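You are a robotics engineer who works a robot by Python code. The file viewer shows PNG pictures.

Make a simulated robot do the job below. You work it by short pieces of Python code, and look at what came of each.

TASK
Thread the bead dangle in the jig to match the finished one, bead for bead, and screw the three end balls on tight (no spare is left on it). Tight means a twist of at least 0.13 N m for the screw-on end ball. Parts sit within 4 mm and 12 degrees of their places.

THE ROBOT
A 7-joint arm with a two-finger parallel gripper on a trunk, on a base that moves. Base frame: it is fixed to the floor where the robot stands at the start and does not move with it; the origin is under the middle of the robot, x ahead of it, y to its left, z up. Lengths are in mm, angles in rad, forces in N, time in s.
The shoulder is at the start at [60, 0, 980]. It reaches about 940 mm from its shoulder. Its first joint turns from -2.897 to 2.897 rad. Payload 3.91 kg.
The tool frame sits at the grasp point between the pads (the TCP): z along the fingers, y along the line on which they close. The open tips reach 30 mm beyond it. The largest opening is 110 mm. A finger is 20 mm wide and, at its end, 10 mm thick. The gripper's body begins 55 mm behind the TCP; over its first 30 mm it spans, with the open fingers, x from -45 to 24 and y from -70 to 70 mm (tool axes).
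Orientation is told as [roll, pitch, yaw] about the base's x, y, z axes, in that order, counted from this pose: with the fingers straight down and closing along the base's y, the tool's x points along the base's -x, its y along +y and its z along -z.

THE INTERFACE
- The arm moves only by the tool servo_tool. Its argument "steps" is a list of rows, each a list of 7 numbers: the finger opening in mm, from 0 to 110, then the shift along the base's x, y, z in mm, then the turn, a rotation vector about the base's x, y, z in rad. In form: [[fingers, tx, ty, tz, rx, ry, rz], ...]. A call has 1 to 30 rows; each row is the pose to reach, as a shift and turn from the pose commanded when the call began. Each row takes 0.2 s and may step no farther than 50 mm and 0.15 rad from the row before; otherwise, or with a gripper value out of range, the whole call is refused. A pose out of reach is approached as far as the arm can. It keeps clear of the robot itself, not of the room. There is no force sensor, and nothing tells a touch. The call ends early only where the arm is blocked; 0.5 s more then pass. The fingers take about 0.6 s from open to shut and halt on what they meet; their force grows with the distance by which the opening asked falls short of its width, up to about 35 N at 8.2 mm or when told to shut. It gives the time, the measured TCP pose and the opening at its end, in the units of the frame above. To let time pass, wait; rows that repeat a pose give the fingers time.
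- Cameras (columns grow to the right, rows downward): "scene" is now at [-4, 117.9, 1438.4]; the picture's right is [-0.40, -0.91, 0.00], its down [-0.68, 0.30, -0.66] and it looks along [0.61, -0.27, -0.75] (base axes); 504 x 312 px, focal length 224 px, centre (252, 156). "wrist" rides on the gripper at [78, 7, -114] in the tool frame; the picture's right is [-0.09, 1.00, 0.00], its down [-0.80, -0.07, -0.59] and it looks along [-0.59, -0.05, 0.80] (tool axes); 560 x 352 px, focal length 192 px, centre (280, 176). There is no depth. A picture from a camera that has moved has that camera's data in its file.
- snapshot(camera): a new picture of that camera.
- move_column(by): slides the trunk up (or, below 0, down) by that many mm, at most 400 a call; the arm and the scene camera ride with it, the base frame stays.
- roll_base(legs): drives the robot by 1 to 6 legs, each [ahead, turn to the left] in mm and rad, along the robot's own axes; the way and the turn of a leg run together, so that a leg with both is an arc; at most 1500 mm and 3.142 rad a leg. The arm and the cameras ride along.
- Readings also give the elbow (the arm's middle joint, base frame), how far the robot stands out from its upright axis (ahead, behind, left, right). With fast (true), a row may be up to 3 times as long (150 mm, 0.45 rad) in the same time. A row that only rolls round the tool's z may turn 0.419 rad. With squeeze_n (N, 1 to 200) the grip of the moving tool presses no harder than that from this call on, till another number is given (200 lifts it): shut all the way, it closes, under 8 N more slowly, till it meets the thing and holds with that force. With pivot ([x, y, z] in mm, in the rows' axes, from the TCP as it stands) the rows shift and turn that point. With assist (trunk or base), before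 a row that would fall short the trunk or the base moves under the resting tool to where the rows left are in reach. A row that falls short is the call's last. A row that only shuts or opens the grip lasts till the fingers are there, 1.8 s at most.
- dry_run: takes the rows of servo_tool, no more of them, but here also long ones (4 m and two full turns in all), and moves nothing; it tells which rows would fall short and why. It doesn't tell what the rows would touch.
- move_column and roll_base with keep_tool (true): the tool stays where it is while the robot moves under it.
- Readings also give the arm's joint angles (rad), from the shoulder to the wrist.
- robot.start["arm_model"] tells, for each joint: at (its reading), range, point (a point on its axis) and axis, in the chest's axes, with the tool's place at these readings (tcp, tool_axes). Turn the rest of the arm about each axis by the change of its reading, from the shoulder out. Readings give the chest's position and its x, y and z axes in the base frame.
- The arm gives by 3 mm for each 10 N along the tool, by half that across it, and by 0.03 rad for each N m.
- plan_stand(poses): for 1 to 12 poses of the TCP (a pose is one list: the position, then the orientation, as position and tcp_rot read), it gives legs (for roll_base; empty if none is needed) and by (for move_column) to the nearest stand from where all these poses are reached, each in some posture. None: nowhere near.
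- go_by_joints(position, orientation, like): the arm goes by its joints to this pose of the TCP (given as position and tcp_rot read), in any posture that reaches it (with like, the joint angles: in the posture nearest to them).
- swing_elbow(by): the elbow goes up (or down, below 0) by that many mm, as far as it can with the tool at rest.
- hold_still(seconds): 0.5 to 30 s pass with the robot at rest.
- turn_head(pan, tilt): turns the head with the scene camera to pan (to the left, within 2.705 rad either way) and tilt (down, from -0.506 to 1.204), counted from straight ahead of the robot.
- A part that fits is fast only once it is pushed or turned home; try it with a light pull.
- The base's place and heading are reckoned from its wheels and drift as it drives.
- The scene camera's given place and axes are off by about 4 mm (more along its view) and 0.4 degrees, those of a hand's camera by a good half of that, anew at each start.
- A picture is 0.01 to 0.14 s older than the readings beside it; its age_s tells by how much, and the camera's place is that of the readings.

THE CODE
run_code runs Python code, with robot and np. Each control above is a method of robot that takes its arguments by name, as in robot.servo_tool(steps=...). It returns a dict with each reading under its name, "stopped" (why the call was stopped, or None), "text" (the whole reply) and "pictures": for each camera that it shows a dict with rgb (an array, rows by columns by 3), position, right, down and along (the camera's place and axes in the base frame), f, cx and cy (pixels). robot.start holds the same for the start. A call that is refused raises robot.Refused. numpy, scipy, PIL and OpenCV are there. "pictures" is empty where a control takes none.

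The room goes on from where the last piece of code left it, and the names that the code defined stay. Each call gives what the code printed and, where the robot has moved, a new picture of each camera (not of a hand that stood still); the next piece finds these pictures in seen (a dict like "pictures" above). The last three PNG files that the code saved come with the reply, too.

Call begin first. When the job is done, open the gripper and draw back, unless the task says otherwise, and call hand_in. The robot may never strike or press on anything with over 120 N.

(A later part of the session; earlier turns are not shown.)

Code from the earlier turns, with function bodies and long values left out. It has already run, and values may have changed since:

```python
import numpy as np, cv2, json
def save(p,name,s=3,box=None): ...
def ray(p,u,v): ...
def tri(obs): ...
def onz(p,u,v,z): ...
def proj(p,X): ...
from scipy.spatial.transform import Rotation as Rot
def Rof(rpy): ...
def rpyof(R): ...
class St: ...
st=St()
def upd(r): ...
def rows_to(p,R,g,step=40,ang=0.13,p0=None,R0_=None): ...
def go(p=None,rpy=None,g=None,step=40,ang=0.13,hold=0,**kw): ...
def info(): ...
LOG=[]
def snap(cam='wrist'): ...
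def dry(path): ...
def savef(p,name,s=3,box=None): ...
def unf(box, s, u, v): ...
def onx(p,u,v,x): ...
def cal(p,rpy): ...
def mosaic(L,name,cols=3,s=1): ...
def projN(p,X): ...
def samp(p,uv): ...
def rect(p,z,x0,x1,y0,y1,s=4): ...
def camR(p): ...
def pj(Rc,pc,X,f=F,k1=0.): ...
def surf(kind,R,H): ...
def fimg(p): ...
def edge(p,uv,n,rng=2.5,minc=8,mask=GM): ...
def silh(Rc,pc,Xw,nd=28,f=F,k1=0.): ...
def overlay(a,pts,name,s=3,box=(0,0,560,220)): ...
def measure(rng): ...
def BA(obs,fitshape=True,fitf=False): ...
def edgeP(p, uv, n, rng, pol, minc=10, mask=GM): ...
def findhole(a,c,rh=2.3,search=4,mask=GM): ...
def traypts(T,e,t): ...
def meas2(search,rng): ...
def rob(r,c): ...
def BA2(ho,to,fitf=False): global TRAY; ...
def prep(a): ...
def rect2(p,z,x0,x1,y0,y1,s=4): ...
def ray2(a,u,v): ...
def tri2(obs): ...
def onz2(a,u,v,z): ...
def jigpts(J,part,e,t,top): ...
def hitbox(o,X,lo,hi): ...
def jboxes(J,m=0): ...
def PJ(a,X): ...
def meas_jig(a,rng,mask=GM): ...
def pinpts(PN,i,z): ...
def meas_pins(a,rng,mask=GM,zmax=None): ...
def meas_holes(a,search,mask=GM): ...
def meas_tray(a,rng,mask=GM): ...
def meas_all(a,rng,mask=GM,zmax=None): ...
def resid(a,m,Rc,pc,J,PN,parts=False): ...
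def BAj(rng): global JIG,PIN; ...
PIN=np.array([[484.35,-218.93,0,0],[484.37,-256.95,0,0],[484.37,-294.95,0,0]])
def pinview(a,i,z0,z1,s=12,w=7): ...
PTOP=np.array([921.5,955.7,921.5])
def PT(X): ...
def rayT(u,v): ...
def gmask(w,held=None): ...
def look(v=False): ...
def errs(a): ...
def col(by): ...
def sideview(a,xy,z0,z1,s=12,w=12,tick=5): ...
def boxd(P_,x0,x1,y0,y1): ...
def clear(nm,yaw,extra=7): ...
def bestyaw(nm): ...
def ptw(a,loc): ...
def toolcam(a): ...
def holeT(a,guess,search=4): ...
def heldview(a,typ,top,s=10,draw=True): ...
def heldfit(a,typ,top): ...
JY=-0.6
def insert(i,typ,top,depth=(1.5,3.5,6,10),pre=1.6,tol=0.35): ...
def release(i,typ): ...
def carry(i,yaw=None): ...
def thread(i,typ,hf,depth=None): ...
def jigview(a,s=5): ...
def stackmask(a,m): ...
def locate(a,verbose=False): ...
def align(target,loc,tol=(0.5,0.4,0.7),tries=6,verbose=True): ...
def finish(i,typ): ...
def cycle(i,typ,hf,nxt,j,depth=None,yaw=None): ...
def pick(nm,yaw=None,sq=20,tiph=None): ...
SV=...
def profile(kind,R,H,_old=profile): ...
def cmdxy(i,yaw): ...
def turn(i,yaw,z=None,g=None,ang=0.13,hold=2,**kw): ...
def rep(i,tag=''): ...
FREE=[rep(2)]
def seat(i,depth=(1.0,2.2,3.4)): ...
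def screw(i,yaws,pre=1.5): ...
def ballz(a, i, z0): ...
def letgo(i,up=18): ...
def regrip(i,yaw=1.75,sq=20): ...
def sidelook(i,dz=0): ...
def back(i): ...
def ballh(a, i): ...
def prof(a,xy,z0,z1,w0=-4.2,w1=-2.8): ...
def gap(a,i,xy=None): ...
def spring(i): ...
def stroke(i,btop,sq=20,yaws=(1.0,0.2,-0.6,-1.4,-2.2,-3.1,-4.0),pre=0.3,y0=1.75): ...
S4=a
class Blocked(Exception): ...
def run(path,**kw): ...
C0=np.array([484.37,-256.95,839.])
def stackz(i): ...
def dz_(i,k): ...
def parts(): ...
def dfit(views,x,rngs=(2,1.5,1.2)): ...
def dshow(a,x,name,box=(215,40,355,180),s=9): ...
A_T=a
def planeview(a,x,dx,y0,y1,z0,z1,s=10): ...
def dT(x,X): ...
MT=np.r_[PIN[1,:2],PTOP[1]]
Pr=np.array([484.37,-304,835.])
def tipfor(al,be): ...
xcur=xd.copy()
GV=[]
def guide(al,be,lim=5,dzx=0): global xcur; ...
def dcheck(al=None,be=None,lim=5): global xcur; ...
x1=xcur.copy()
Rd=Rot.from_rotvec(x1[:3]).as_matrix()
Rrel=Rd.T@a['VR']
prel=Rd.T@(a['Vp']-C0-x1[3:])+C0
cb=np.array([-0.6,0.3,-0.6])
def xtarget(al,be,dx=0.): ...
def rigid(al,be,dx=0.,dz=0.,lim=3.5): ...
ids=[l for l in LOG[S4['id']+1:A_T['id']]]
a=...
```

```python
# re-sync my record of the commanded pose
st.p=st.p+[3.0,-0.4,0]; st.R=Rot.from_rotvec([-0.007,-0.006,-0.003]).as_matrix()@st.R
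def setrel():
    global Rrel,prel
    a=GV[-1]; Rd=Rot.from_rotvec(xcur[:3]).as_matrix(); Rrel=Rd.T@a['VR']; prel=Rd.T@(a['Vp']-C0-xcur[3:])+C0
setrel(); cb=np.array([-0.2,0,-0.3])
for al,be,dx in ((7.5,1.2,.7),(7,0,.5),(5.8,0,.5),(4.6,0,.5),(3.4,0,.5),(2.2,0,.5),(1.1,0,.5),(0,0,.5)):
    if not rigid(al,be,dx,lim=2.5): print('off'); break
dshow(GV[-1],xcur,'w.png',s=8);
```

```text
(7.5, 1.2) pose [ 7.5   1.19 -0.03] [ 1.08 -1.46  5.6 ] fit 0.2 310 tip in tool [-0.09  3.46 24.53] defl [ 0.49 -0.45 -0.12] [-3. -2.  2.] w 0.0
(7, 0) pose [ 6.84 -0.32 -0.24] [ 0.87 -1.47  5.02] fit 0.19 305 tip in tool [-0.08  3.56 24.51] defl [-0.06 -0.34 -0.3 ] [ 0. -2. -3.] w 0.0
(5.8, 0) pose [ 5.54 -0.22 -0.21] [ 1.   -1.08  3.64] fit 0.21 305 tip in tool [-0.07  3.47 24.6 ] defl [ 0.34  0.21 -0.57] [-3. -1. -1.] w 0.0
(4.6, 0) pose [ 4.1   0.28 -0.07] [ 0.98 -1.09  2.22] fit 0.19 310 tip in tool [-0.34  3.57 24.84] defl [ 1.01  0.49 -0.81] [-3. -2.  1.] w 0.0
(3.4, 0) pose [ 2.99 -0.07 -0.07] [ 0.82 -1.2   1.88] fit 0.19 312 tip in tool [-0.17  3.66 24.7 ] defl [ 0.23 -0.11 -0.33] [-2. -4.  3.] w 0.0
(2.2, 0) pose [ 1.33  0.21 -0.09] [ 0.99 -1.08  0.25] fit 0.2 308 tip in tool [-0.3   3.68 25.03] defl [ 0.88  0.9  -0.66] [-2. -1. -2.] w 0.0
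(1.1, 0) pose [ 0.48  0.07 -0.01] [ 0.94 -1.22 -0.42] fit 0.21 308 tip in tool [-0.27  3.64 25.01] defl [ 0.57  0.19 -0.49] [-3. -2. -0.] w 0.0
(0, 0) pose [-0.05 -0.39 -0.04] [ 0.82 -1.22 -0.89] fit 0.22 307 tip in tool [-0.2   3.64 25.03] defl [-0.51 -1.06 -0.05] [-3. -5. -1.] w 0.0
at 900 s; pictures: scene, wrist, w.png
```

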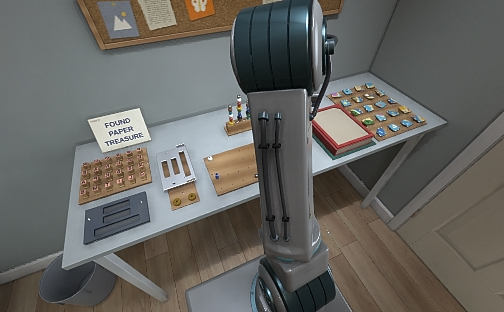

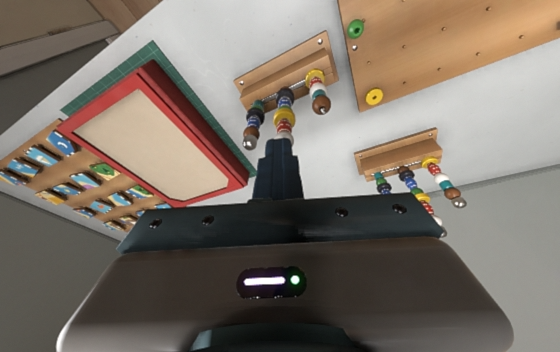

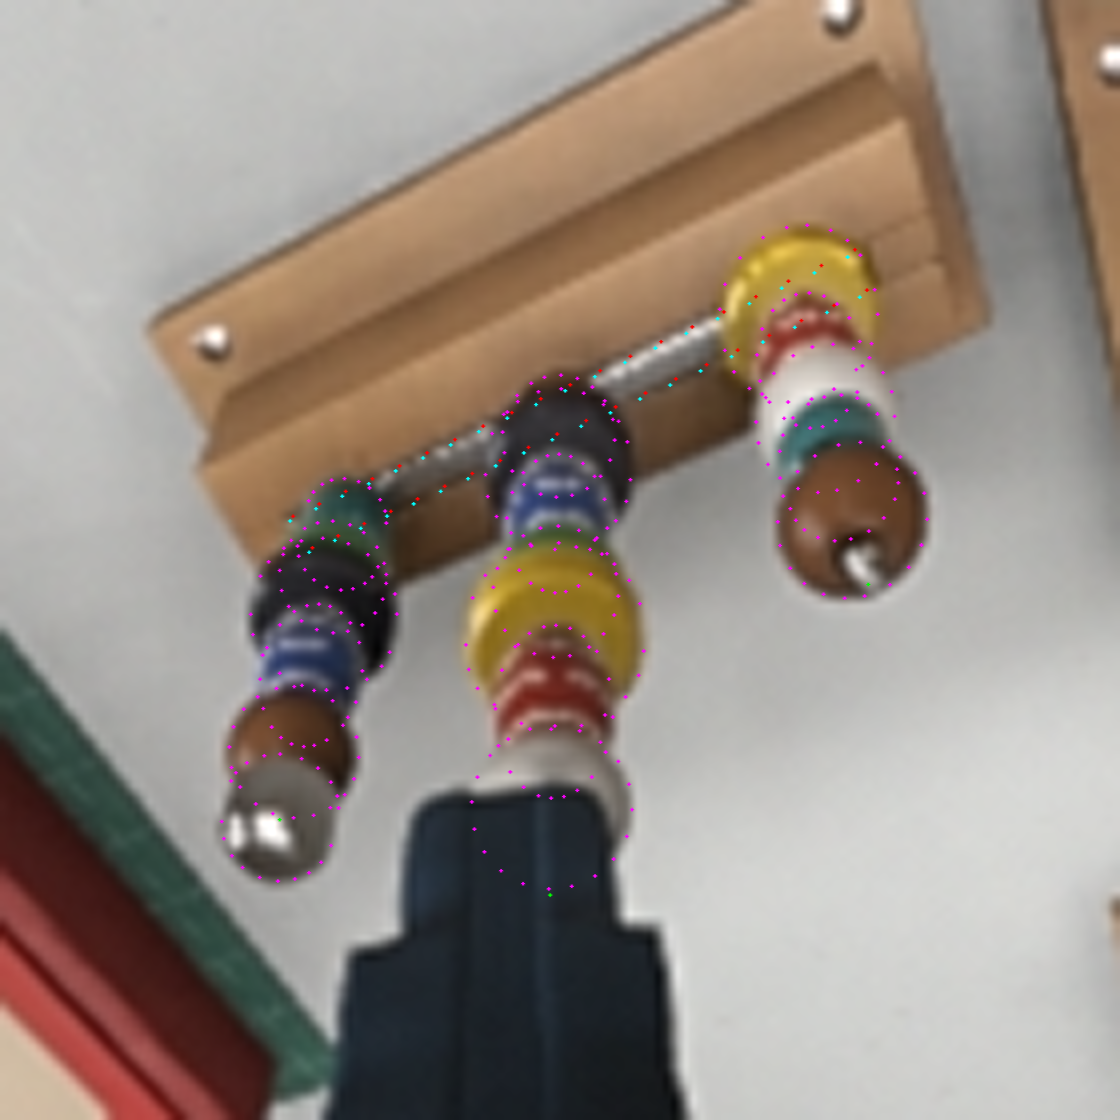

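```python
go(st.p+[-0.2,0.6,0],hold=2); dcheck()
for k in range(3):
    go(st.p+[0,0,1.3],step=0.7,hold=3); dcheck()
upd(robot.hold_still(seconds=3)); dcheck()
dshow(GV[-1],xcur,'w.png',s=8);
```

```text
(None, None) pose [-0.07 -0.3  -0.07] [ 0.89 -1.21 -1.01] fit 0.2 307 tip in tool [-0.22  3.62 25.1 ] defl [-0.05 -1.51 -0.11] [-5. -4. -2.] w 0.0
(None, None) pose [-0.05 -0.38 -0.09] [ 0.89 -1.32 -1.26] fit 0.2 308 tip in tool [-0.23  3.68 25.15] defl [-0.27 -1.78 -1.61] [-3. -5. -1.] w 0.0
(None, None) pose [-0.01 -0.1  -0.12] [ 0.94 -1.32 -0.88] fit 0.18 309 tip in tool [-0.21  3.64 25.05] defl [ 0.48 -1.87 -2.6 ] [-2. -2. -0.] w 0.0
(None, None) pose [-0.12  0.04 -0.1 ] [ 1.02 -1.07  0.11] fit 0.2 309 tip in tool [-0.21  3.65 25.03] defl [ 0.86 -1.38 -2.93] [-3. -0.  1.] w 0.0
(None, None) pose [-0.13  0.13 -0.05] [ 1.03 -0.97  0.21] fit 0.2 307 tip in tool [-0.29  3.62 25.18] defl [ 0.97 -1.17 -2.7 ] [-4. -1.  0.] w 0.0
at 907 s; pictures: scene, wrist, w.png
```

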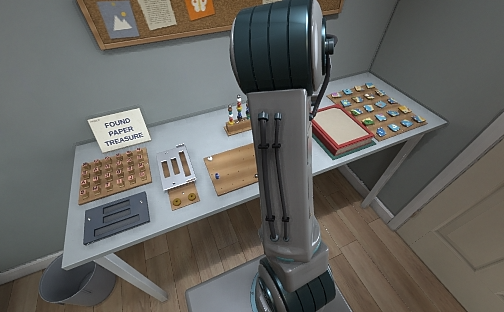

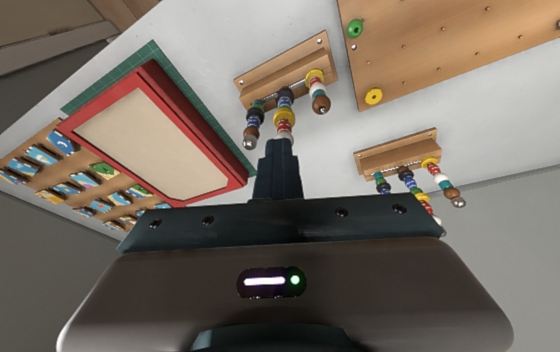

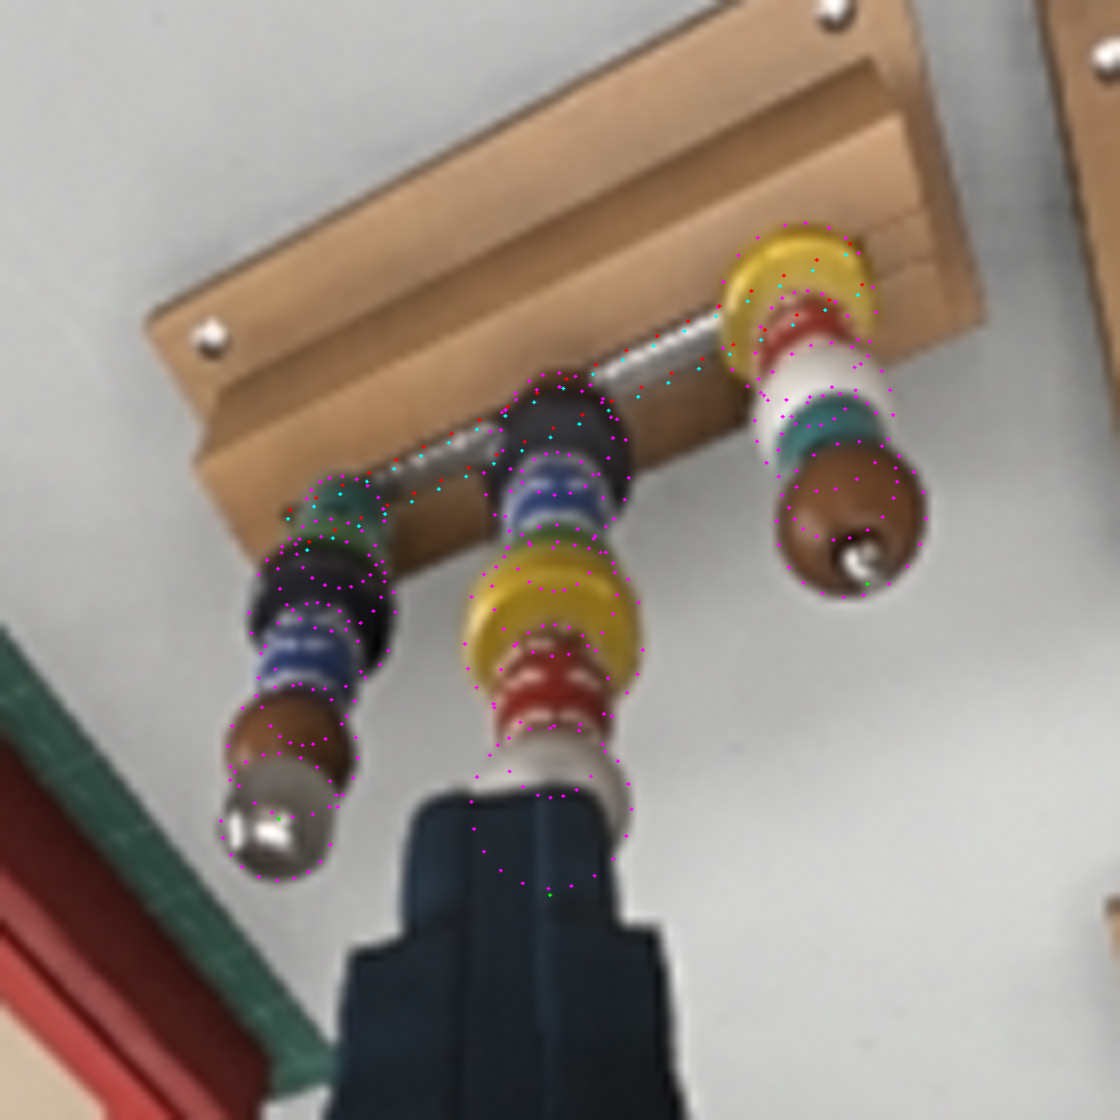

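```python
for d in (1.5,1.5,-1.5,-1.5,-1.5,-1.5,-1.5):
    go(st.p+[0,0,d],step=0.8,hold=2); print(d,end=' '); dcheck()
```

```text
1.5 (None, None) pose [ 0.24 -0.28 -0.08] [ 0.96 -0.34  0.91] fit 0.2 309 tip in tool [-0.21  3.56 25.35] defl [ 0.11 -1.25 -3.32] [-4. -2. -1.] w 0.0
1.5 (None, None) pose [-0.06 -0.16 -0.04] [ 0.98 -0.27  2.79] fit 0.21 305 tip in tool [-0.27  3.6  25.3 ] defl [ 0.29 -0.6  -3.  ] [-3. -2.  1.] w 0.0
-1.5 (None, None) pose [ 0.24 -0.2   0.03] [ 1.14 -0.25  1.38] fit 0.21 308 tip in tool [-0.19  3.57 25.26] defl [ 0.51 -1.22 -2.93] [-3. -1.  0.] w 0.0
-1.5 (None, None) pose [ 0.21 -0.19  0.01] [ 0.98 -0.35 -0.43] fit 0.2 312 tip in tool [-0.2   3.59 25.24] defl [ 0.35 -1.26 -3.27] [-3. -1. -0.] w 0.0
-1.5 (None, None) pose [-0.07 -0.27  0.03] [ 1.05 -0.26 -0.66] fit 0.19 309 tip in tool [-0.19  3.61 25.34] defl [ 0.19 -0.61 -1.91] [-4. -3.  0.] w 0.0
-1.5 (None, None) pose [ 0.02 -0.22  0.06] [ 1.04 -0.75 -0.67] fit 0.2 312 tip in tool [-0.19  3.58 25.3 ] defl [ 0.32 -1.29 -0.46] [-2. -2.  0.] w 0.0
-1.5 (None, None) pose [-0.07 -0.12  0.03] [ 1.15 -0.84 -0.73] fit 0.2 309 tip in tool [-0.17  3.61 25.33] defl [ 0.61 -1.2   1.02] [-3. -4.  0.] w 0.0
at 914 s; pictures: scene, wrist
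```

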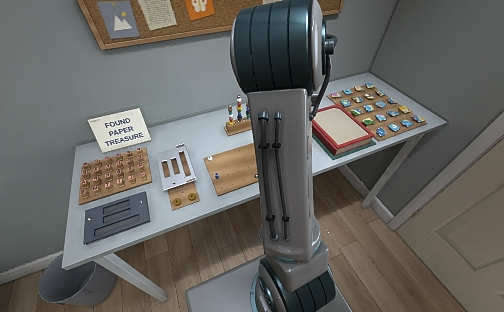

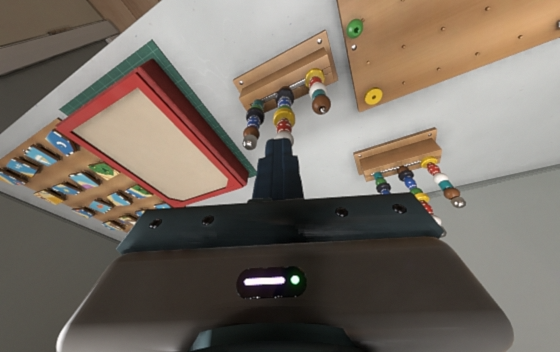

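```python
st.p=st.p+[0.3,-1.1,-3.1]
tl=np.array([-0.2,3.6,25.3]); a=GV[-1]; tipS=ptw(a,tl); RS=st.R.copy(); print(tipS,rpyof(RS))
def tipgo(d,yaw=0,R=None,hold=2,step=1.0,ang=0.1):
    R=Rot.from_rotvec([0,0,yaw]).as_matrix()@(RS if R is None else R)
    t0=st.p+st.R@tl; t1=tipS+d; rv=Rot.from_matrix(R@st.R.T).as_rotvec()
    n=max(1,int(np.ceil(max(np.linalg.norm(t1-t0)/step,np.linalg.norm(rv)/ang))))
    path=[]
    for k in range(1,n+1):
        Rk=Rot.from_rotvec(rv*k/n).as_matrix()@st.R; path.append((t0+(t1-t0)*k/n-Rk@tl,Rk,st.g))
    return run(path+[path[-1]]*hold)
tipgo(np.array([0,0,0.])); dcheck()
for dx in (1.5,3,4.5,6):
    tipgo(np.array([dx,0,0.])); print(dx,end=' '); dcheck()
    if (GV[-1]['Vp']-st.p)[0]<-1.3: break
```

```text
[ 485.3  -257.66  955.01] [-0.04 -0.16 -0.35]
(None, None) pose [ 0.2  -0.13  0.01] [ 1.01 -0.31 -0.45] fit 0.2 312 tip in tool [-0.24  3.54 25.4 ] defl [-0.25  0.19  0.33] [-4. -1. -2.] w 0.0
1.5 (None, None) pose [0.29 0.4  0.1 ] [ 0.98 -0.6   0.13] fit 0.18 313 tip in tool [-0.26  3.52 25.29] defl [-0.63 -0.34  0.81] [-2.  1.  0.] w 0.0
3 (None, None) pose [0.09 1.45 0.1 ] [ 1.01 -0.87 -0.65] fit 0.22 315 tip in tool [-0.6   3.68 25.51] defl [-0.35 -0.21  0.16] [-2.  2.  1.] w 0.0
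4.5 (None, None) pose [0.18 1.78 0.18] [ 1.07 -1.04 -0.02] fit 0.19 316 tip in tool [-0.35  3.55 25.27] defl [-0.82 -0.54  0.56] [-2.  1.  1.] w 0.0
6 (None, None) pose [-0.25  2.47 -0.  ] [ 1.17 -1.19 -0.59] fit 0.21 316 tip in tool [-0.51  3.76 25.69] defl [-1.08  0.11  0.35] [-4.  2.  1.] w 0.0
at 919 s; pictures: scene, wrist
```

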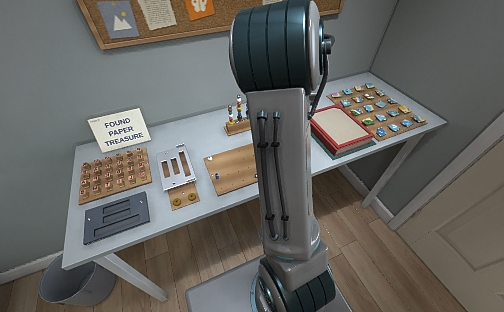

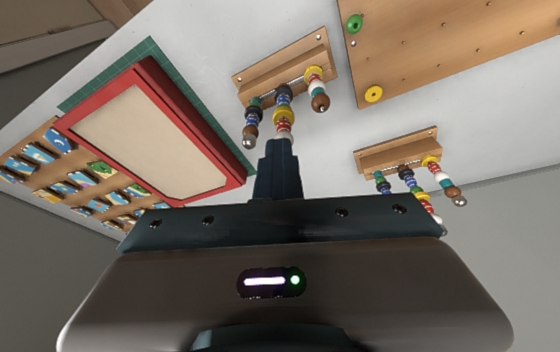

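```python
tipgo(np.array([8,0,0.])); dcheck()
for dz in (1.5,3,4.5):
    tipgo(np.array([8,0,dz])); print(dz,end=' '); dcheck()
    if xcur[5]>1.5: break
```

```text
(None, None) pose [0.06 3.65 0.07] [ 1.1  -1.06 -0.69] fit 0.21 315 tip in tool [-0.78  3.64 25.72] defl [-0.95 -0.18  0.1 ] [-3.  3.  1.] w 0.0
1.5 (None, None) pose [-0.    3.55  0.13] [ 1.31 -1.16 -0.54] fit 0.21 315 tip in tool [-0.59  3.59 25.57] defl [-0.71 -0.18 -1.36] [-4.  3.  0.] w 0.0
3 (None, None) pose [-0.06  3.82  0.09] [ 1.   -0.88 -0.17] fit 0.23 315 tip in tool [-0.79  3.58 25.68] defl [-0.63  0.33 -2.43] [-4.  5.  0.] w 0.0
4.5 (None, None) pose [0.06 3.99 0.1 ] [ 1.25 -1.1   4.28] fit 0.2 313 tip in tool [-0.72  3.73 25.64] defl [-0.11 -0.35  0.46] [-3.  1.  1.] w 0.0
at 922 s; pictures: scene, wrist
```

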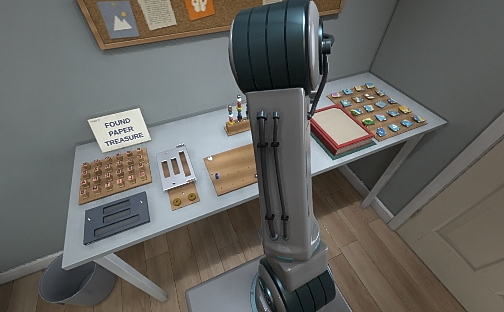

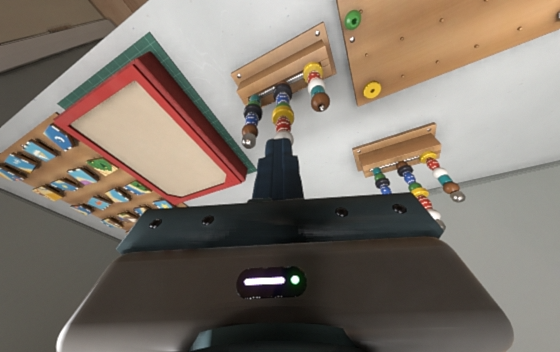

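```python
tl=np.array([-0.6,3.6,25.6])
tipgo(np.array([1,0,4.])); tipgo(np.array([0,0,-0.5])); dcheck()
tipgo(np.array([10,0,-0.5]),step=1.5); dcheck()
tipgo(np.array([10,0,1.8])); dcheck()
for yw in (0.4,-0.4,0.4,-0.4,0):
    tipgo(np.array([10,0,1.8]),yaw=yw,ang=0.12); print(yw,end=' '); dcheck()
    if xcur[5]>2 or np.linalg.norm(GV[-1]['tn']-tl)>2.5: break
```

```text
(None, None) pose [ 2.25  4.71 -1.09] [0.05 0.11 1.92] fit 0.36 226 tip in tool [-10.15   2.91  25.76] defl [-0.05  0.15  1.14] [-3. -4.  1.] w 0.0
(None, None) pose [0.19 3.69 0.13] [ 1.15 -0.67 -0.51] fit 0.21 315 tip in tool [-0.66  3.64 26.  ] defl [-2.28 -0.31  0.86] [-0.  5.  1.] w 0.0
(None, None) pose [0.18 3.62 0.1 ] [ 1.32 -0.8  -0.74] fit 0.2 319 tip in tool [-0.6   3.61 25.97] defl [-2.22 -0.34 -1.69] [-3.  3. -1.] w 0.0
0.4 (None, None) pose [0.15 3.83 0.06] [ 1.24 -0.36 -0.51] fit 0.2 322 tip in tool [-0.39  3.46 25.76] defl [-1.59  0.38 -1.65] [-7.  6. -5.] w 0.0
-0.4 (None, None) pose [0.21 3.99 0.12] [ 1.26 -1.04 -0.89] fit 0.2 288 tip in tool [-0.8   4.09 26.8 ] defl [-2.01 -0.6  -1.1 ] [-8.  5.  2.] w 0.0
0.4 (None, None) pose [0.19 3.78 0.06] [ 1.23 -0.75 -0.23] fit 0.2 321 tip in tool [-0.17  3.46 25.98] defl [-1.53 -0.22 -1.13] [-1.  5. -4.] w 0.0
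-0.4 (None, None) pose [0.13 3.83 0.1 ] [ 1.12 -0.85 -0.56] fit 0.22 294 tip in tool [-0.61  3.72 26.59] defl [-2.06 -0.11 -0.93] [-8.  5. -3.] w 0.0
0 (None, None) pose [0.12 3.62 0.05] [ 1.22 -0.48 -0.46] fit 0.2 322 tip in tool [-0.34  3.46 26.68] defl [-2.04  0.22 -0.66] [-3.  6. -1.] w 0.0
at 937 s; pictures: scene, wrist
```

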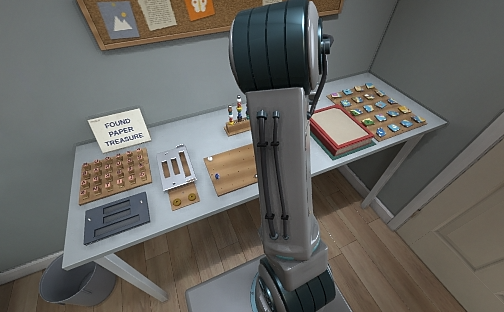

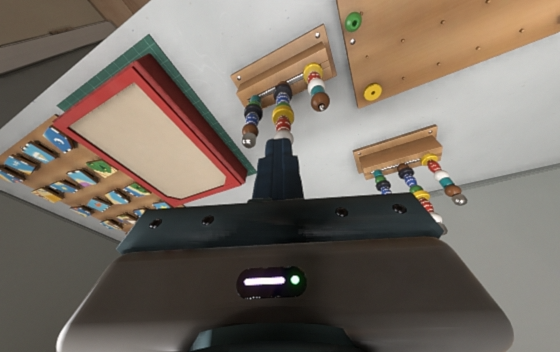

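```python
def dcheck2():
    global xcur
    a=look(); GV.append(a); best=None
    for x0 in (xcur,np.r_[0,np.radians(3.7),0,1.2,-.7,-.5],np.r_[0,np.radians(1.5),0,1,-.7,-.5],np.r_[0,0,0,1,-.7,-.5]):
        x,m,n=dfit([a],x0,(3,2,1.3))
        if best is None or n/(m+.2)>best[2]/(best[1]+.2): best=(x,m,n)
    x,m,n=best; xcur=x; a['xd']=x; tn=a['VR'].T@(dT(x,MT)-a['Vp']); a['tn']=tn
    print('pose',np.degrees(x[:3]),x[3:],'fit',round(m,2),n,'tip in tool',tn,'defl',a['Vp']-st.p)
    return a
dzc=3.3; free=False
for k in range(8):
    tipgo(np.array([10,0,dzc]),yaw=0.4,ang=0.12,hold=0); tipgo(np.array([10,0,dzc]),yaw=-0.3,ang=0.12,hold=0); tipgo(np.array([10,0,dzc]),yaw=0,ang=0.12)
    print(round(dzc,1),end=' '); a=dcheck2()
    if xcur[5]>2: print('bar slid'); break
    if a['tn'][2]>29 or np.linalg.norm(a['tn'][:2]-tl[:2])>2.5: free=True; break
    dzc+=np.clip(2.0+(a['Vp']-st.p)[2],0,1.5)
dshow(GV[-1],xcur,'w.png',s=8);
```

```text
3.3 pose [-0.02  4.15  0.13] [ 1.09 -0.4  -0.05] fit 0.2 320 tip in tool [-0.39  3.57 27.23] defl [-1.26  0.63 -1.29]
4.0 pose [0.12 3.82 0.06] [ 1.24 -0.68  0.06] fit 0.2 321 tip in tool [ 0.05  3.63 27.32] defl [-1.47 -0.21 -1.69]
4.3 pose [ 0.14  4.09 -0.  ] [ 1.28 -0.69  1.  ] fit 0.21 316 tip in tool [ 0.36  3.63 27.48] defl [-0.51 -0.48 -0.87]
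5.4 pose [-0.09  3.88  0.08] [ 1.41 -0.56  1.15] fit 0.18 320 tip in tool [ 0.58  3.58 27.73] defl [-0.69  0.1  -1.55]
5.9 pose [ 0.12 -0.6  -0.12] [ 0.58  0.1  -0.16] fit 0.22 306 tip in tool [10.61 -0.56 30.7 ] defl [-0.55  1.2   1.35]
at 957 s; pictures: scene, wrist, w.png
```

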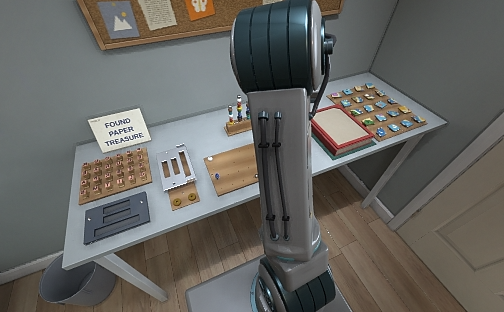

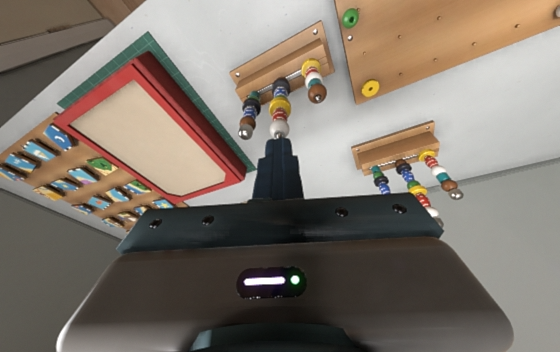

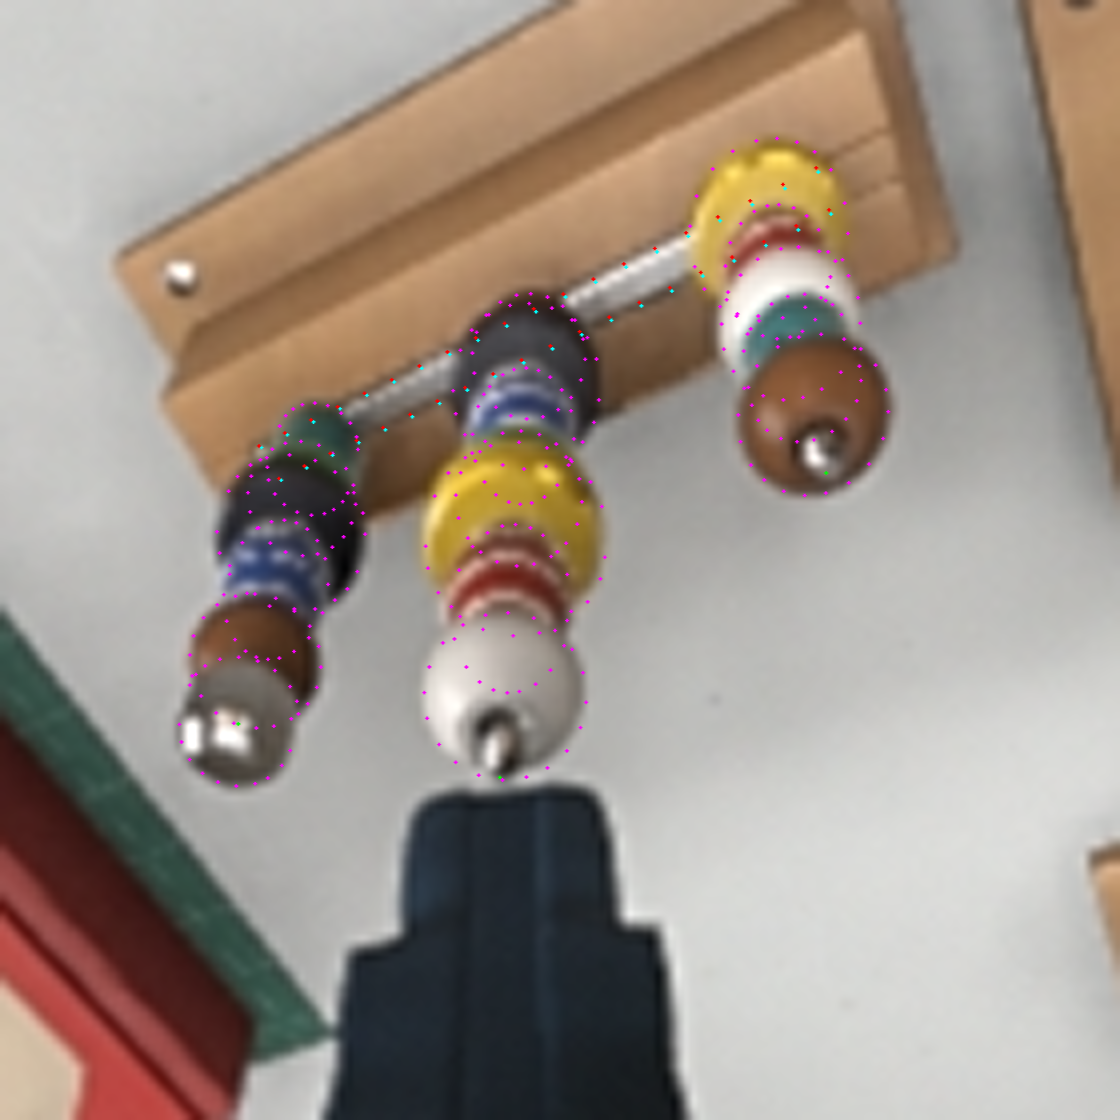

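```python
go(st.p+[0,0,12],step=4); go(st.p+[0,0,25],step=13)
st.held=None; go([484,-257,1012],[0,0,-0.4]); go(g=110,hold=8,squeeze_n=200); print(st.w)
DV=[];EP=[];ER=[]
for p,rpy in (([484,-257,1012],[0,0,-0.4]),([480,-240,1010],[0,0,0.3]),([484,-257,1010],[0,0,1.0]),([484,-267,1010],[0,0,1.7]),([490,-257,1010],[0,0,0.6]),([484,-257,1010],[0,0,-0.9]),([470,-257,1010],[0,0,-1.5]),([484,-257,1010],[0,0,-2.3]),([484,-257,1010],[0,0,-2.9]),([484,-257,1010],[0,0,-1.2]),([484,-257,1010],[0,0,0])):
    go(p,rpy,hold=2); a=look(True); DV.append(a); EP.append(a['Vp']-st.p); ER.append(Rot.from_matrix(st.R.T@a['VR']).as_rotvec())
print(np.mean(EP,0),np.std(EP,0),np.mean(ER,0)*1000,np.std(ER,0)*1000)
x,m,n=dfit(DV,np.zeros(6),(3,2,1.3)); print(np.degrees(x[:3]),x[3:],m,n); print(dT(x,np.c_[PIN[:,:2],PTOP]))
```

```text
109.8
cmd [ 484. -257. 1012.] vis-cmd [-0.59  1.01  1.16] rot [-9.84 -0.3  -3.19] [(37, 0.06), (0, 0), (6, 0.06), (29, 0.03)]
cmd [ 480. -240. 1010.] vis-cmd [-0.84  2.1   0.09] rot [-7.13 -5.75  4.43] [(22, 0.08), (0, 0), (8, 0.08), (53, 0.1)]
cmd [ 484. -257. 1010.] vis-cmd [-0.82  0.57  0.73] rot [ 0.88 -5.5   2.25] [(35, 0.12), (0, 0), (4, 0.09), (19, 0.09)]
cmd [ 484. -267. 1010.] vis-cmd [0.2  0.82 0.69] rot [ 4.15 -2.04 -0.62] [(48, 0.16), (0, 0), (2, 0.16), (24, 0.08)]
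cmd [ 490. -257. 1010.] vis-cmd [-0.69 -0.13  0.35] rot [-1.2  -6.97 -0.65] [(36, 0.06), (0, 0), (6, 0.12), (50, 0.07)]
cmd [ 484. -257. 1010.] vis-cmd [0.85 0.58 1.13] rot [-9.66  1.08 -1.82] [(37, 0.06), (0, 0), (4, 0.05), (10, 0.08)]
cmd [ 470. -257. 1010.] vis-cmd [ 0.01  1.64 -0.31] rot [-0.61  0.94 -1.51] [(47, 0.14), (0, 0), (2, 0.08), (11, 0.34)]
cmd [ 484. -257. 1010.] vis-cmd [ 0.34 -0.23  0.72] rot [-0.72  3.29 -0.2 ] [(31, 0.12), (0, 0), (2, 0.06), (17, 0.14)]
cmd [ 484. -257. 1010.] vis-cmd [-0.95  1.22  1.22] rot [0.85 1.9  2.66] [(24, 0.09), (0, 0), (6, 0.08), (41, 0.07)]
cmd [ 484. -257. 1010.] vis-cmd [ 0.1  -0.37  0.14] rot [-4.21  1.67  1.19] [(42, 0.11), (0, 0), (4, 0.04), (5, 0.08)]
cmd [ 484. -257. 1010.] vis-cmd [1.01 0.44 0.48] rot [-3.51 -3.93  2.58] [(26, 0.07), (0, 0), (8, 0.03), (51, 0.06)]
[-0.12  0.7   0.58] [0.66 0.74 0.47] [ 4.25 -3.56 -0.47] [2.64 1.58 2.22]
[ 0.   -0.08 -0.32] [0.51 0.09 0.19] 0.21087526804662285 2786
[[ 484.95 -218.84  921.69]
 [ 484.71 -256.87  955.89]
 [ 484.55 -294.86  921.68]]
at 984 s; pictures: scene, wrist
```

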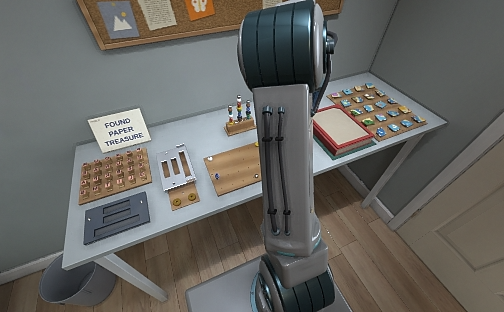

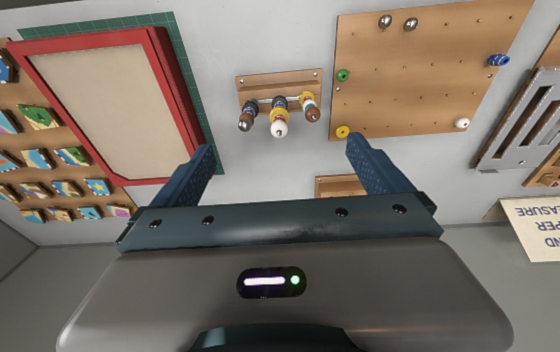

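```python
st.p=st.p+[-0.12,0.7,0]; st.R=st.R@Rot.from_rotvec(np.mean(ER,0)).as_matrix(); st.bias=np.zeros(2); st.yaw=None
def tipcrop(a,i,z,s=16,w=6):
    im=rect2(a,z,PIN[i,0]-w,PIN[i,0]+w,PIN[i,1]-w,PIN[i,1]+w,s).copy(); return im
def cross(im,s=16):
    im=im.copy(); c=im.shape[0]//2; cv2.circle(im,(c,c),int(1.7*s),(255,0,0),1); cv2.drawMarker(im,(c,c),(255,0,0),0,8); return im
rows=[]
for i in (0,1):
    cs=[tipcrop(a,i,PTOP[i]-2.0) for a in DV]; sel=[0,2,3,5,7,8,10]
    rows+= [cross(cs[k]) for k in sel]+[cross(np.mean([cs[k] for k in (0,2,3,5,6,7,8)],0).astype(np.uint8))]
    cs=[tipcrop(a,i,PTOP[i]-2.0) for a in FREE]; sel=[2,3,4,6,7,8,9]
    rows+= [cross(cs[k]) for k in sel]+[cross(np.mean([cs[k] for k in sel],0).astype(np.uint8))]
mosaic(rows,'m.png',8)
```

```text
at 984 s; pictures: m.png
```

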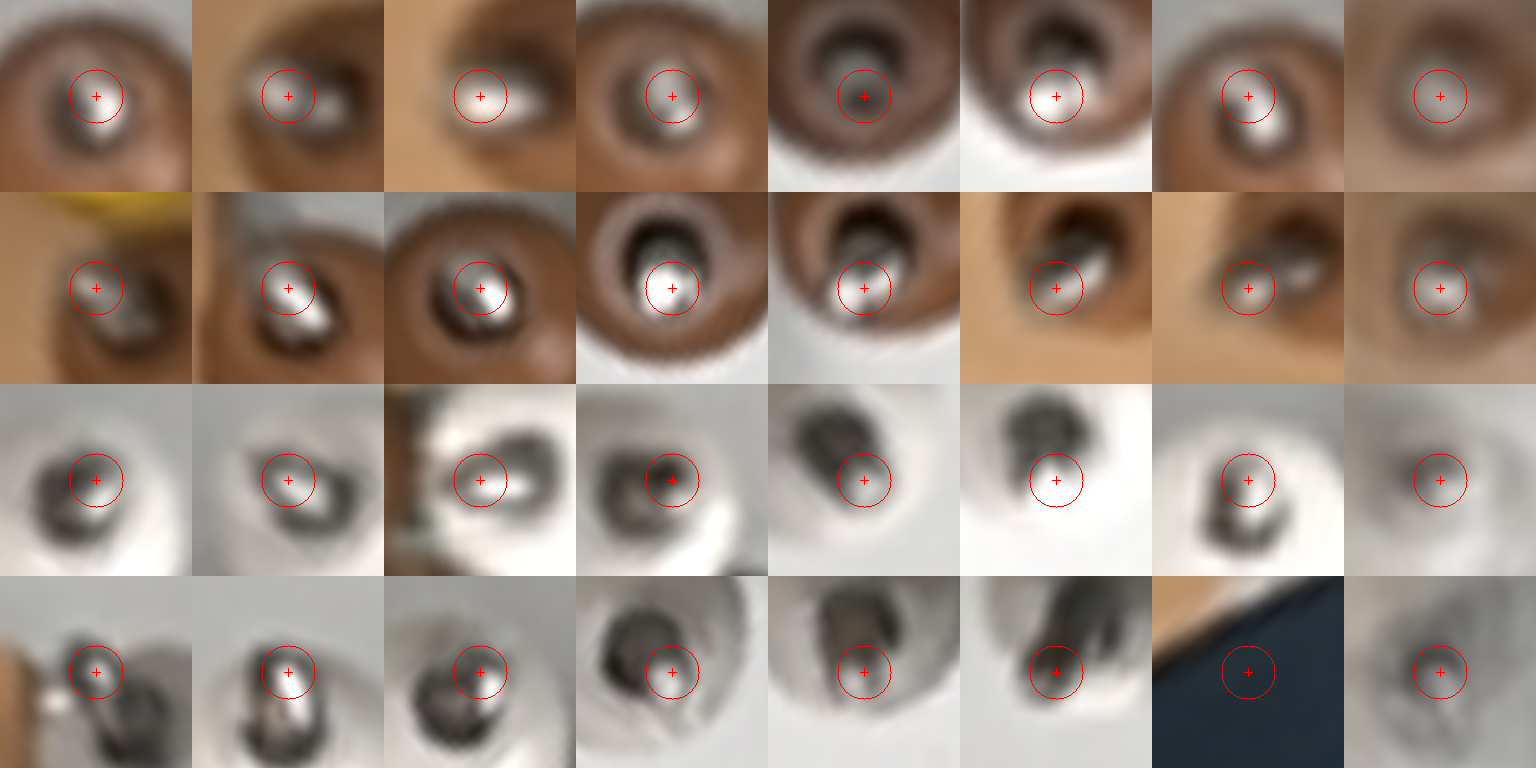

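```python
PIN[:,0]+=0.15
def setw(g):
    go(g=g,hold=3,squeeze_n=200)
    for k in range(4):
        if abs(st.w-g)<1.0: return
        go(g=g,hold=3)
    raise RuntimeError('width %s'%st.w)
def over(i,yaw):
    # go high over pin i with the jaws at 20 mm, then wind to yaw
    assert st.p[2]>1000
    setw(20); st.top=np.array([0,0,18.2])
    if st.yaw is None:
        y0=float(rpyof(st.R)[2]); go([*cmdxy(i,y0),1012],[0,0,y0]); st.yaw=y0
    else: go([*cmdxy(i,st.yaw),1012])
    turn(i,yaw,ang=0.145)
def regrip(i,yaw=1.75,sq=20):
    assert abs(st.w-20)<1.5
    st.top=np.array([0,0,18.2]); turn(i,yaw,ang=0.145)
    go([*cmdxy(i,yaw),st.btop+18.2+17],step=15,hold=1)
    a=look(); e=ptw(a,st.top)[:2]-PIN[i,:2]; assert np.linalg.norm(e)<2.5, e
    go([*cmdxy(i,yaw),st.btop+18.2-0.6],step=5,hold=2)
    a,et=align(np.r_[PIN[i,:2],st.btop],st.top,tol=(.4,.4,.6),tries=8,verbose=False); print('regrip err',et,a['tries']); assert np.linalg.norm(et)<2
    go(g=0,hold=3,squeeze_n=7); go(g=0,hold=2,squeeze_n=sq); st.held='ball'; assert 11.5<st.w<14.5, st.w
    a=look(); t=a['VR'].T@(np.r_[PIN[i,:2],st.btop]-a['Vp']); hf=heldfit(a,'ball',[t[0],0,t[2]]); print(' ball in hand',t,hf)
    st.top=np.array([t[0],0,t[2]]); st.lastrep=rep(i,'gripped')
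def openup(up=19):
    go(g=20,hold=3); st.held=None
    if abs(st.w-20)>1: setw(20)
    go(st.p+[0,0,up],step=6,hold=1)
st.btop=930.6   # hold 1 mm higher than usual, to leave room for the slide
over(2,-1.0); regrip(2,yaw=-1.0,sq=12)
z0=st.p[2]; a0=st.lastrep; FR=[]
for d in (1.5,3,4.5,6,7.5):
    go([st.p[0],st.p[1],z0-d],hold=2); a=rep(2,'push %.1f'%d); FR.append(a)
    print('    force ~',round((a['dz']-0.6)/0.3,1),'N, tool sank',round(a0['Vp'][2]-a['Vp'][2],2))
    if a0['Vp'][2]-a['Vp'][2]>1.8: break
go([st.p[0],st.p[1],a['Vp'][2]-0.6],hold=2); st.lastrep=rep(2)
mosaic([heldview(x,'ball',st.top,5) for x in [a0]+FR],'m.png',6)
```

```text
regrip err [-0.28 -0.12  0.04] 1
 ball in hand [ 0.4  -0.01 18.08] (array([ 1.56,  0.05, 18.08]), np.float64(-0.15), np.float64(0.03), 38)
gripped yaw -1.00 cmdz 948.9 dz -0.24 balltop 930.61 lat [0.01 0.  ] rot [-3.  -2.5 -2.5] ball [1.56 0.03] w 13.5 J7 0.009 [31, 0, 2, 4]
push 1.5 yaw -1.00 cmdz 947.4 dz 1.23 balltop 930.58 lat [ 0.06 -0.06] rot [-3.1 -2.7 -2.6] ball [1.55 0.05] w 13.5 J7 0.009 [31, 0, 2, 4]
    force ~ 2.1 N, tool sank 0.03
push 3.0 yaw -1.00 cmdz 945.9 dz 2.73 balltop 930.58 lat [ 0.13 -0.08] rot [-3.2 -3.1 -2.6] ball [1.56 0.04] w 13.5 J7 0.009 [31, 0, 2, 4]
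    force ~ 7.1 N, tool sank 0.03
push 4.5 yaw -1.00 cmdz 944.4 dz 4.02 balltop 930.37 lat [ 0.55 -0.27] rot [-3.6 -3.5 -1.7] ball [ 1.21 -0.  ] w 13.6 J7 0.01 [31, 0, 2, 4]
    force ~ 11.4 N, tool sank 0.24
push 6.0 yaw -1.00 cmdz 942.9 dz 3.59 balltop 928.45 lat [ 0.64 -0.38] rot [-2.1 -2.6 -1.7] ball [ 0.26 -0.09] w 13.6 J7 0.007 [32, 0, 2, 4]
    force ~ 10.0 N, tool sank 2.17
 yaw -1.00 cmdz 945.9 dz 0.66 balltop 928.51 lat [ 0.93 -0.09] rot [-3.1 -1.  -1.7] ball [ 0.18 -0.11] w 13.5 J7 0.01 [31, 0, 2, 4]
at 998 s; pictures: scene, wrist, m.png
```

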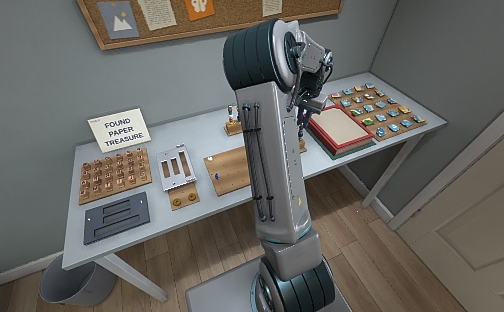

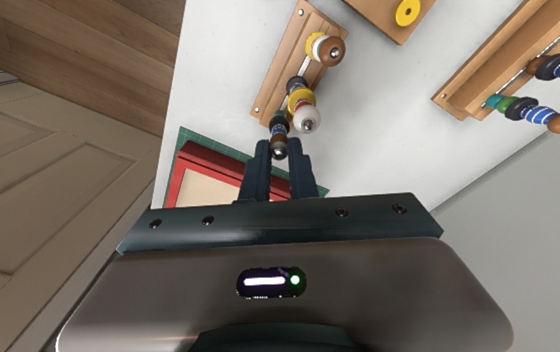

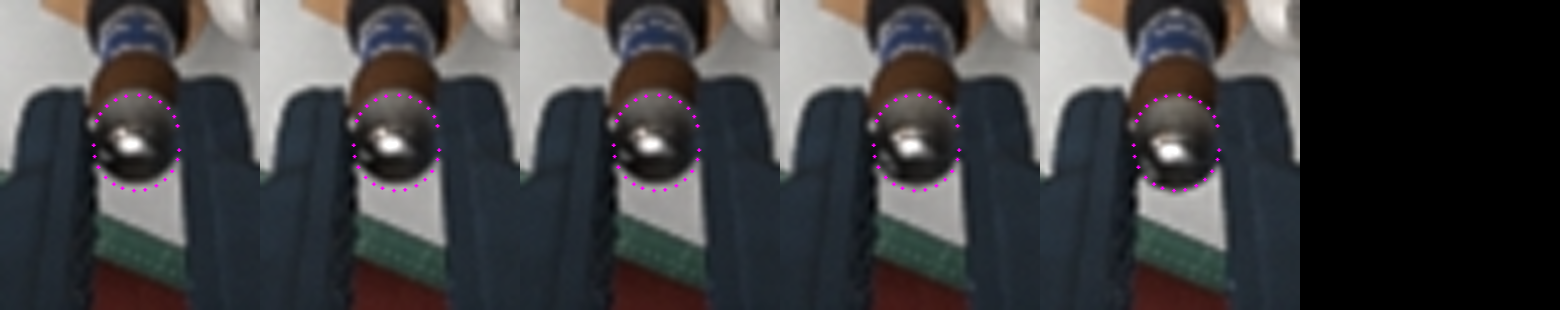

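```python
def twist(i,yaws,ang=0.1):
    out=[]
    for y in yaws:
        turn(i,y,ang=ang); a=rep(i); out.append(a); st.lastrep=a
        if np.linalg.norm(a['lat'])>3 or (a['hf'] is not None and abs(a['hf'][0][0])>4.5) or abs(a['dz'])>3.5: print('check'); break
    print('lags',np.round([x['lag'] for x in out],1)); return out
st.top=np.array([0,0,17.0]); go(np.r_[cmdxy(2,st.yaw),st.p[2]],g=0,hold=3,squeeze_n=200); st.lastrep=rep(2)
o=twist(2,[-1.3,-1.6,-1.9,-2.2,-2.5,-2.8,-3.1])
T=spring(2); go(st.p+[0,0,19],step=6,hold=1)
mosaic([heldview(x,'ball',st.top,4) for x in o],'m.png',7)
```

```text
yaw -1.00 cmdz 945.9 dz 0.86 balltop 929.78 lat [ 0.48 -0.23] rot [-5.1 -2.2 -3.5] ball [ 0.78 -0.06] w 12.8 J7 0.01 [31, 0, 2, 4]
 yaw -1.30 cmdz 945.9 dz 0.88 balltop 929.81 lat [0.12 0.1 ] rot [-0.7  3.1  4.1] ball [ 0.01 -0.05] w 12.7 J7 0.272 [34, 0, 0, 0]
 yaw -1.60 cmdz 945.9 dz 0.97 balltop 929.90 lat [0.28 0.09] rot [-0.3  4.3 -0.6] ball [ 0.02 -0.06] w 12.9 J7 0.531 [30, 0, 0, 0]
 yaw -1.90 cmdz 945.9 dz 0.43 balltop 929.36 lat [ 0.9  -0.17] rot [-3.1 -1.2  1.8] ball [ 0.47 -0.1 ] w 12.7 J7 0.794 [21, 0, 0, 3]
 yaw -2.20 cmdz 945.9 dz 0.94 balltop 929.87 lat [0.31 0.44] rot [-1.1  1.2  3.8] ball [0.06 0.09] w 13.1 J7 1.047 [16, 0, 2, 9]
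 yaw -2.50 cmdz 945.9 dz 0.87 balltop 929.80 lat [0.4 0.5] rot [0.5 1.6 1.6] ball [-0.37  0.05] w 13.2 J7 1.314 [9, 0, 2, 17]
 yaw -2.80 cmdz 945.9 dz 0.92 balltop 929.85 lat [0.09 0.23] rot [ 2.7 -0.   5.4] ball [-0.5  -0.04] w 12.6 J7 1.571 [18, 0, 2, 23]
 yaw -3.10 cmdz 945.9 dz 0.43 balltop 929.36 lat [0.56 0.33] rot [3.  0.5 2.8] ball [-1.12 -0.1 ] w 12.9 J7 1.843 [20, 0, 6, 35]
lags [ 4.1 -0.6  1.8  3.8  1.6  5.4  2.8]
spring: dJ(mrad) [0. 0. 0. 0. 0. 0. 0.] vision rot [ 0.   -0.16 -0.06] -> Nm -0.002 dpos [-0.07 -0.05  0.12]
at 1010 s; pictures: scene, wrist, m.png
```

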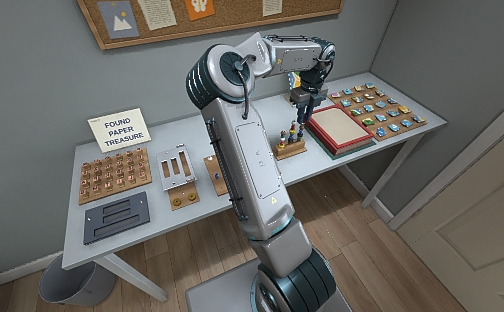

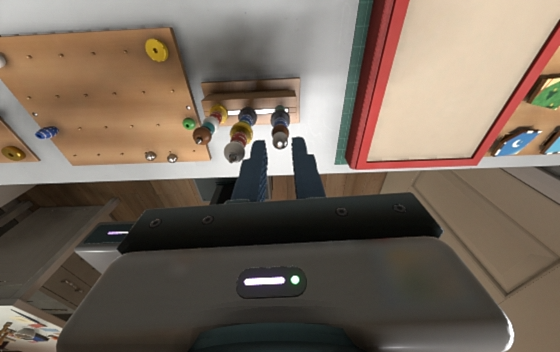

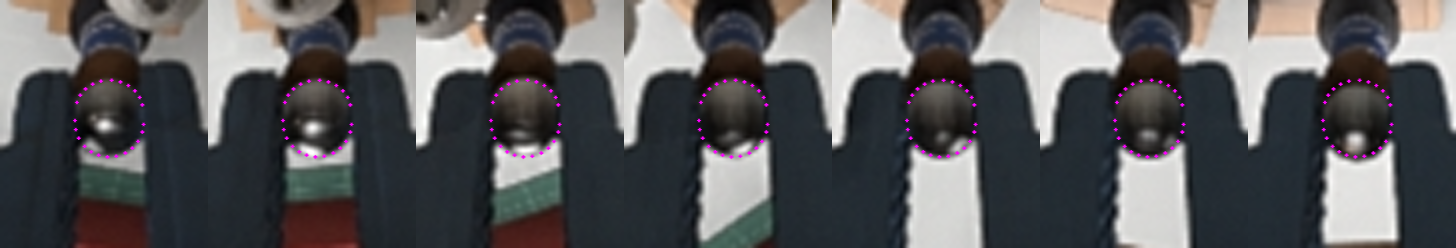

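```python
def leave(i):
    go([st.p[0],st.p[1],1012],step=20); turn(i,-0.6,ang=0.145); st.yaw=None
leave(2)
def pickball(nm,i,yaw=None):
    setw(21)
    top=pick(nm,yaw=yaw,tiph=2.2); assert 12<st.w<14.2
    go([st.p[0],st.p[1],1012]); go([*PIN[i,:2],1012],[0,0,JY]); st.yaw=JY
    go([*PIN[i,:2],PTOP[i]+14+top[2]+13.2],step=15,hold=2); a=look(); hf=heldfit(a,'ball',top); print('over pin',hf,st.w); st.pk.append(a)
    st.top=np.array([0.7*hf[0][0]+0.3*top[0],-0.03,top[2]])
    mosaic([heldview(x,'ball',top,7) for x in st.pk],'m2.png',4)
    overlay(a,[(PJ(a,np.array([[*PIN[i,:2],PTOP[i]-2]])),(255,0,0))],'w.png',12,(250,110,310,170))
pickball('ballA',0)
```

```text
ballA yaw -1.8 clear [16.59  3.74 64.69]
 at grasp [ 0.29 -0.21 -0.03]
 w 13.4 13.1 expected top [ 0.52  0.28 17.55]
 lifted w 13.1 (array([-0.42, -0.09, 17.55]), np.float64(-0.28), np.float64(0.09), 36)
over pin (array([-0.6 , -0.13, 17.55]), np.float64(-0.34), np.float64(0.1), 37) 13.1
at 1035 s; pictures: scene, wrist, m2.png, w.png
```

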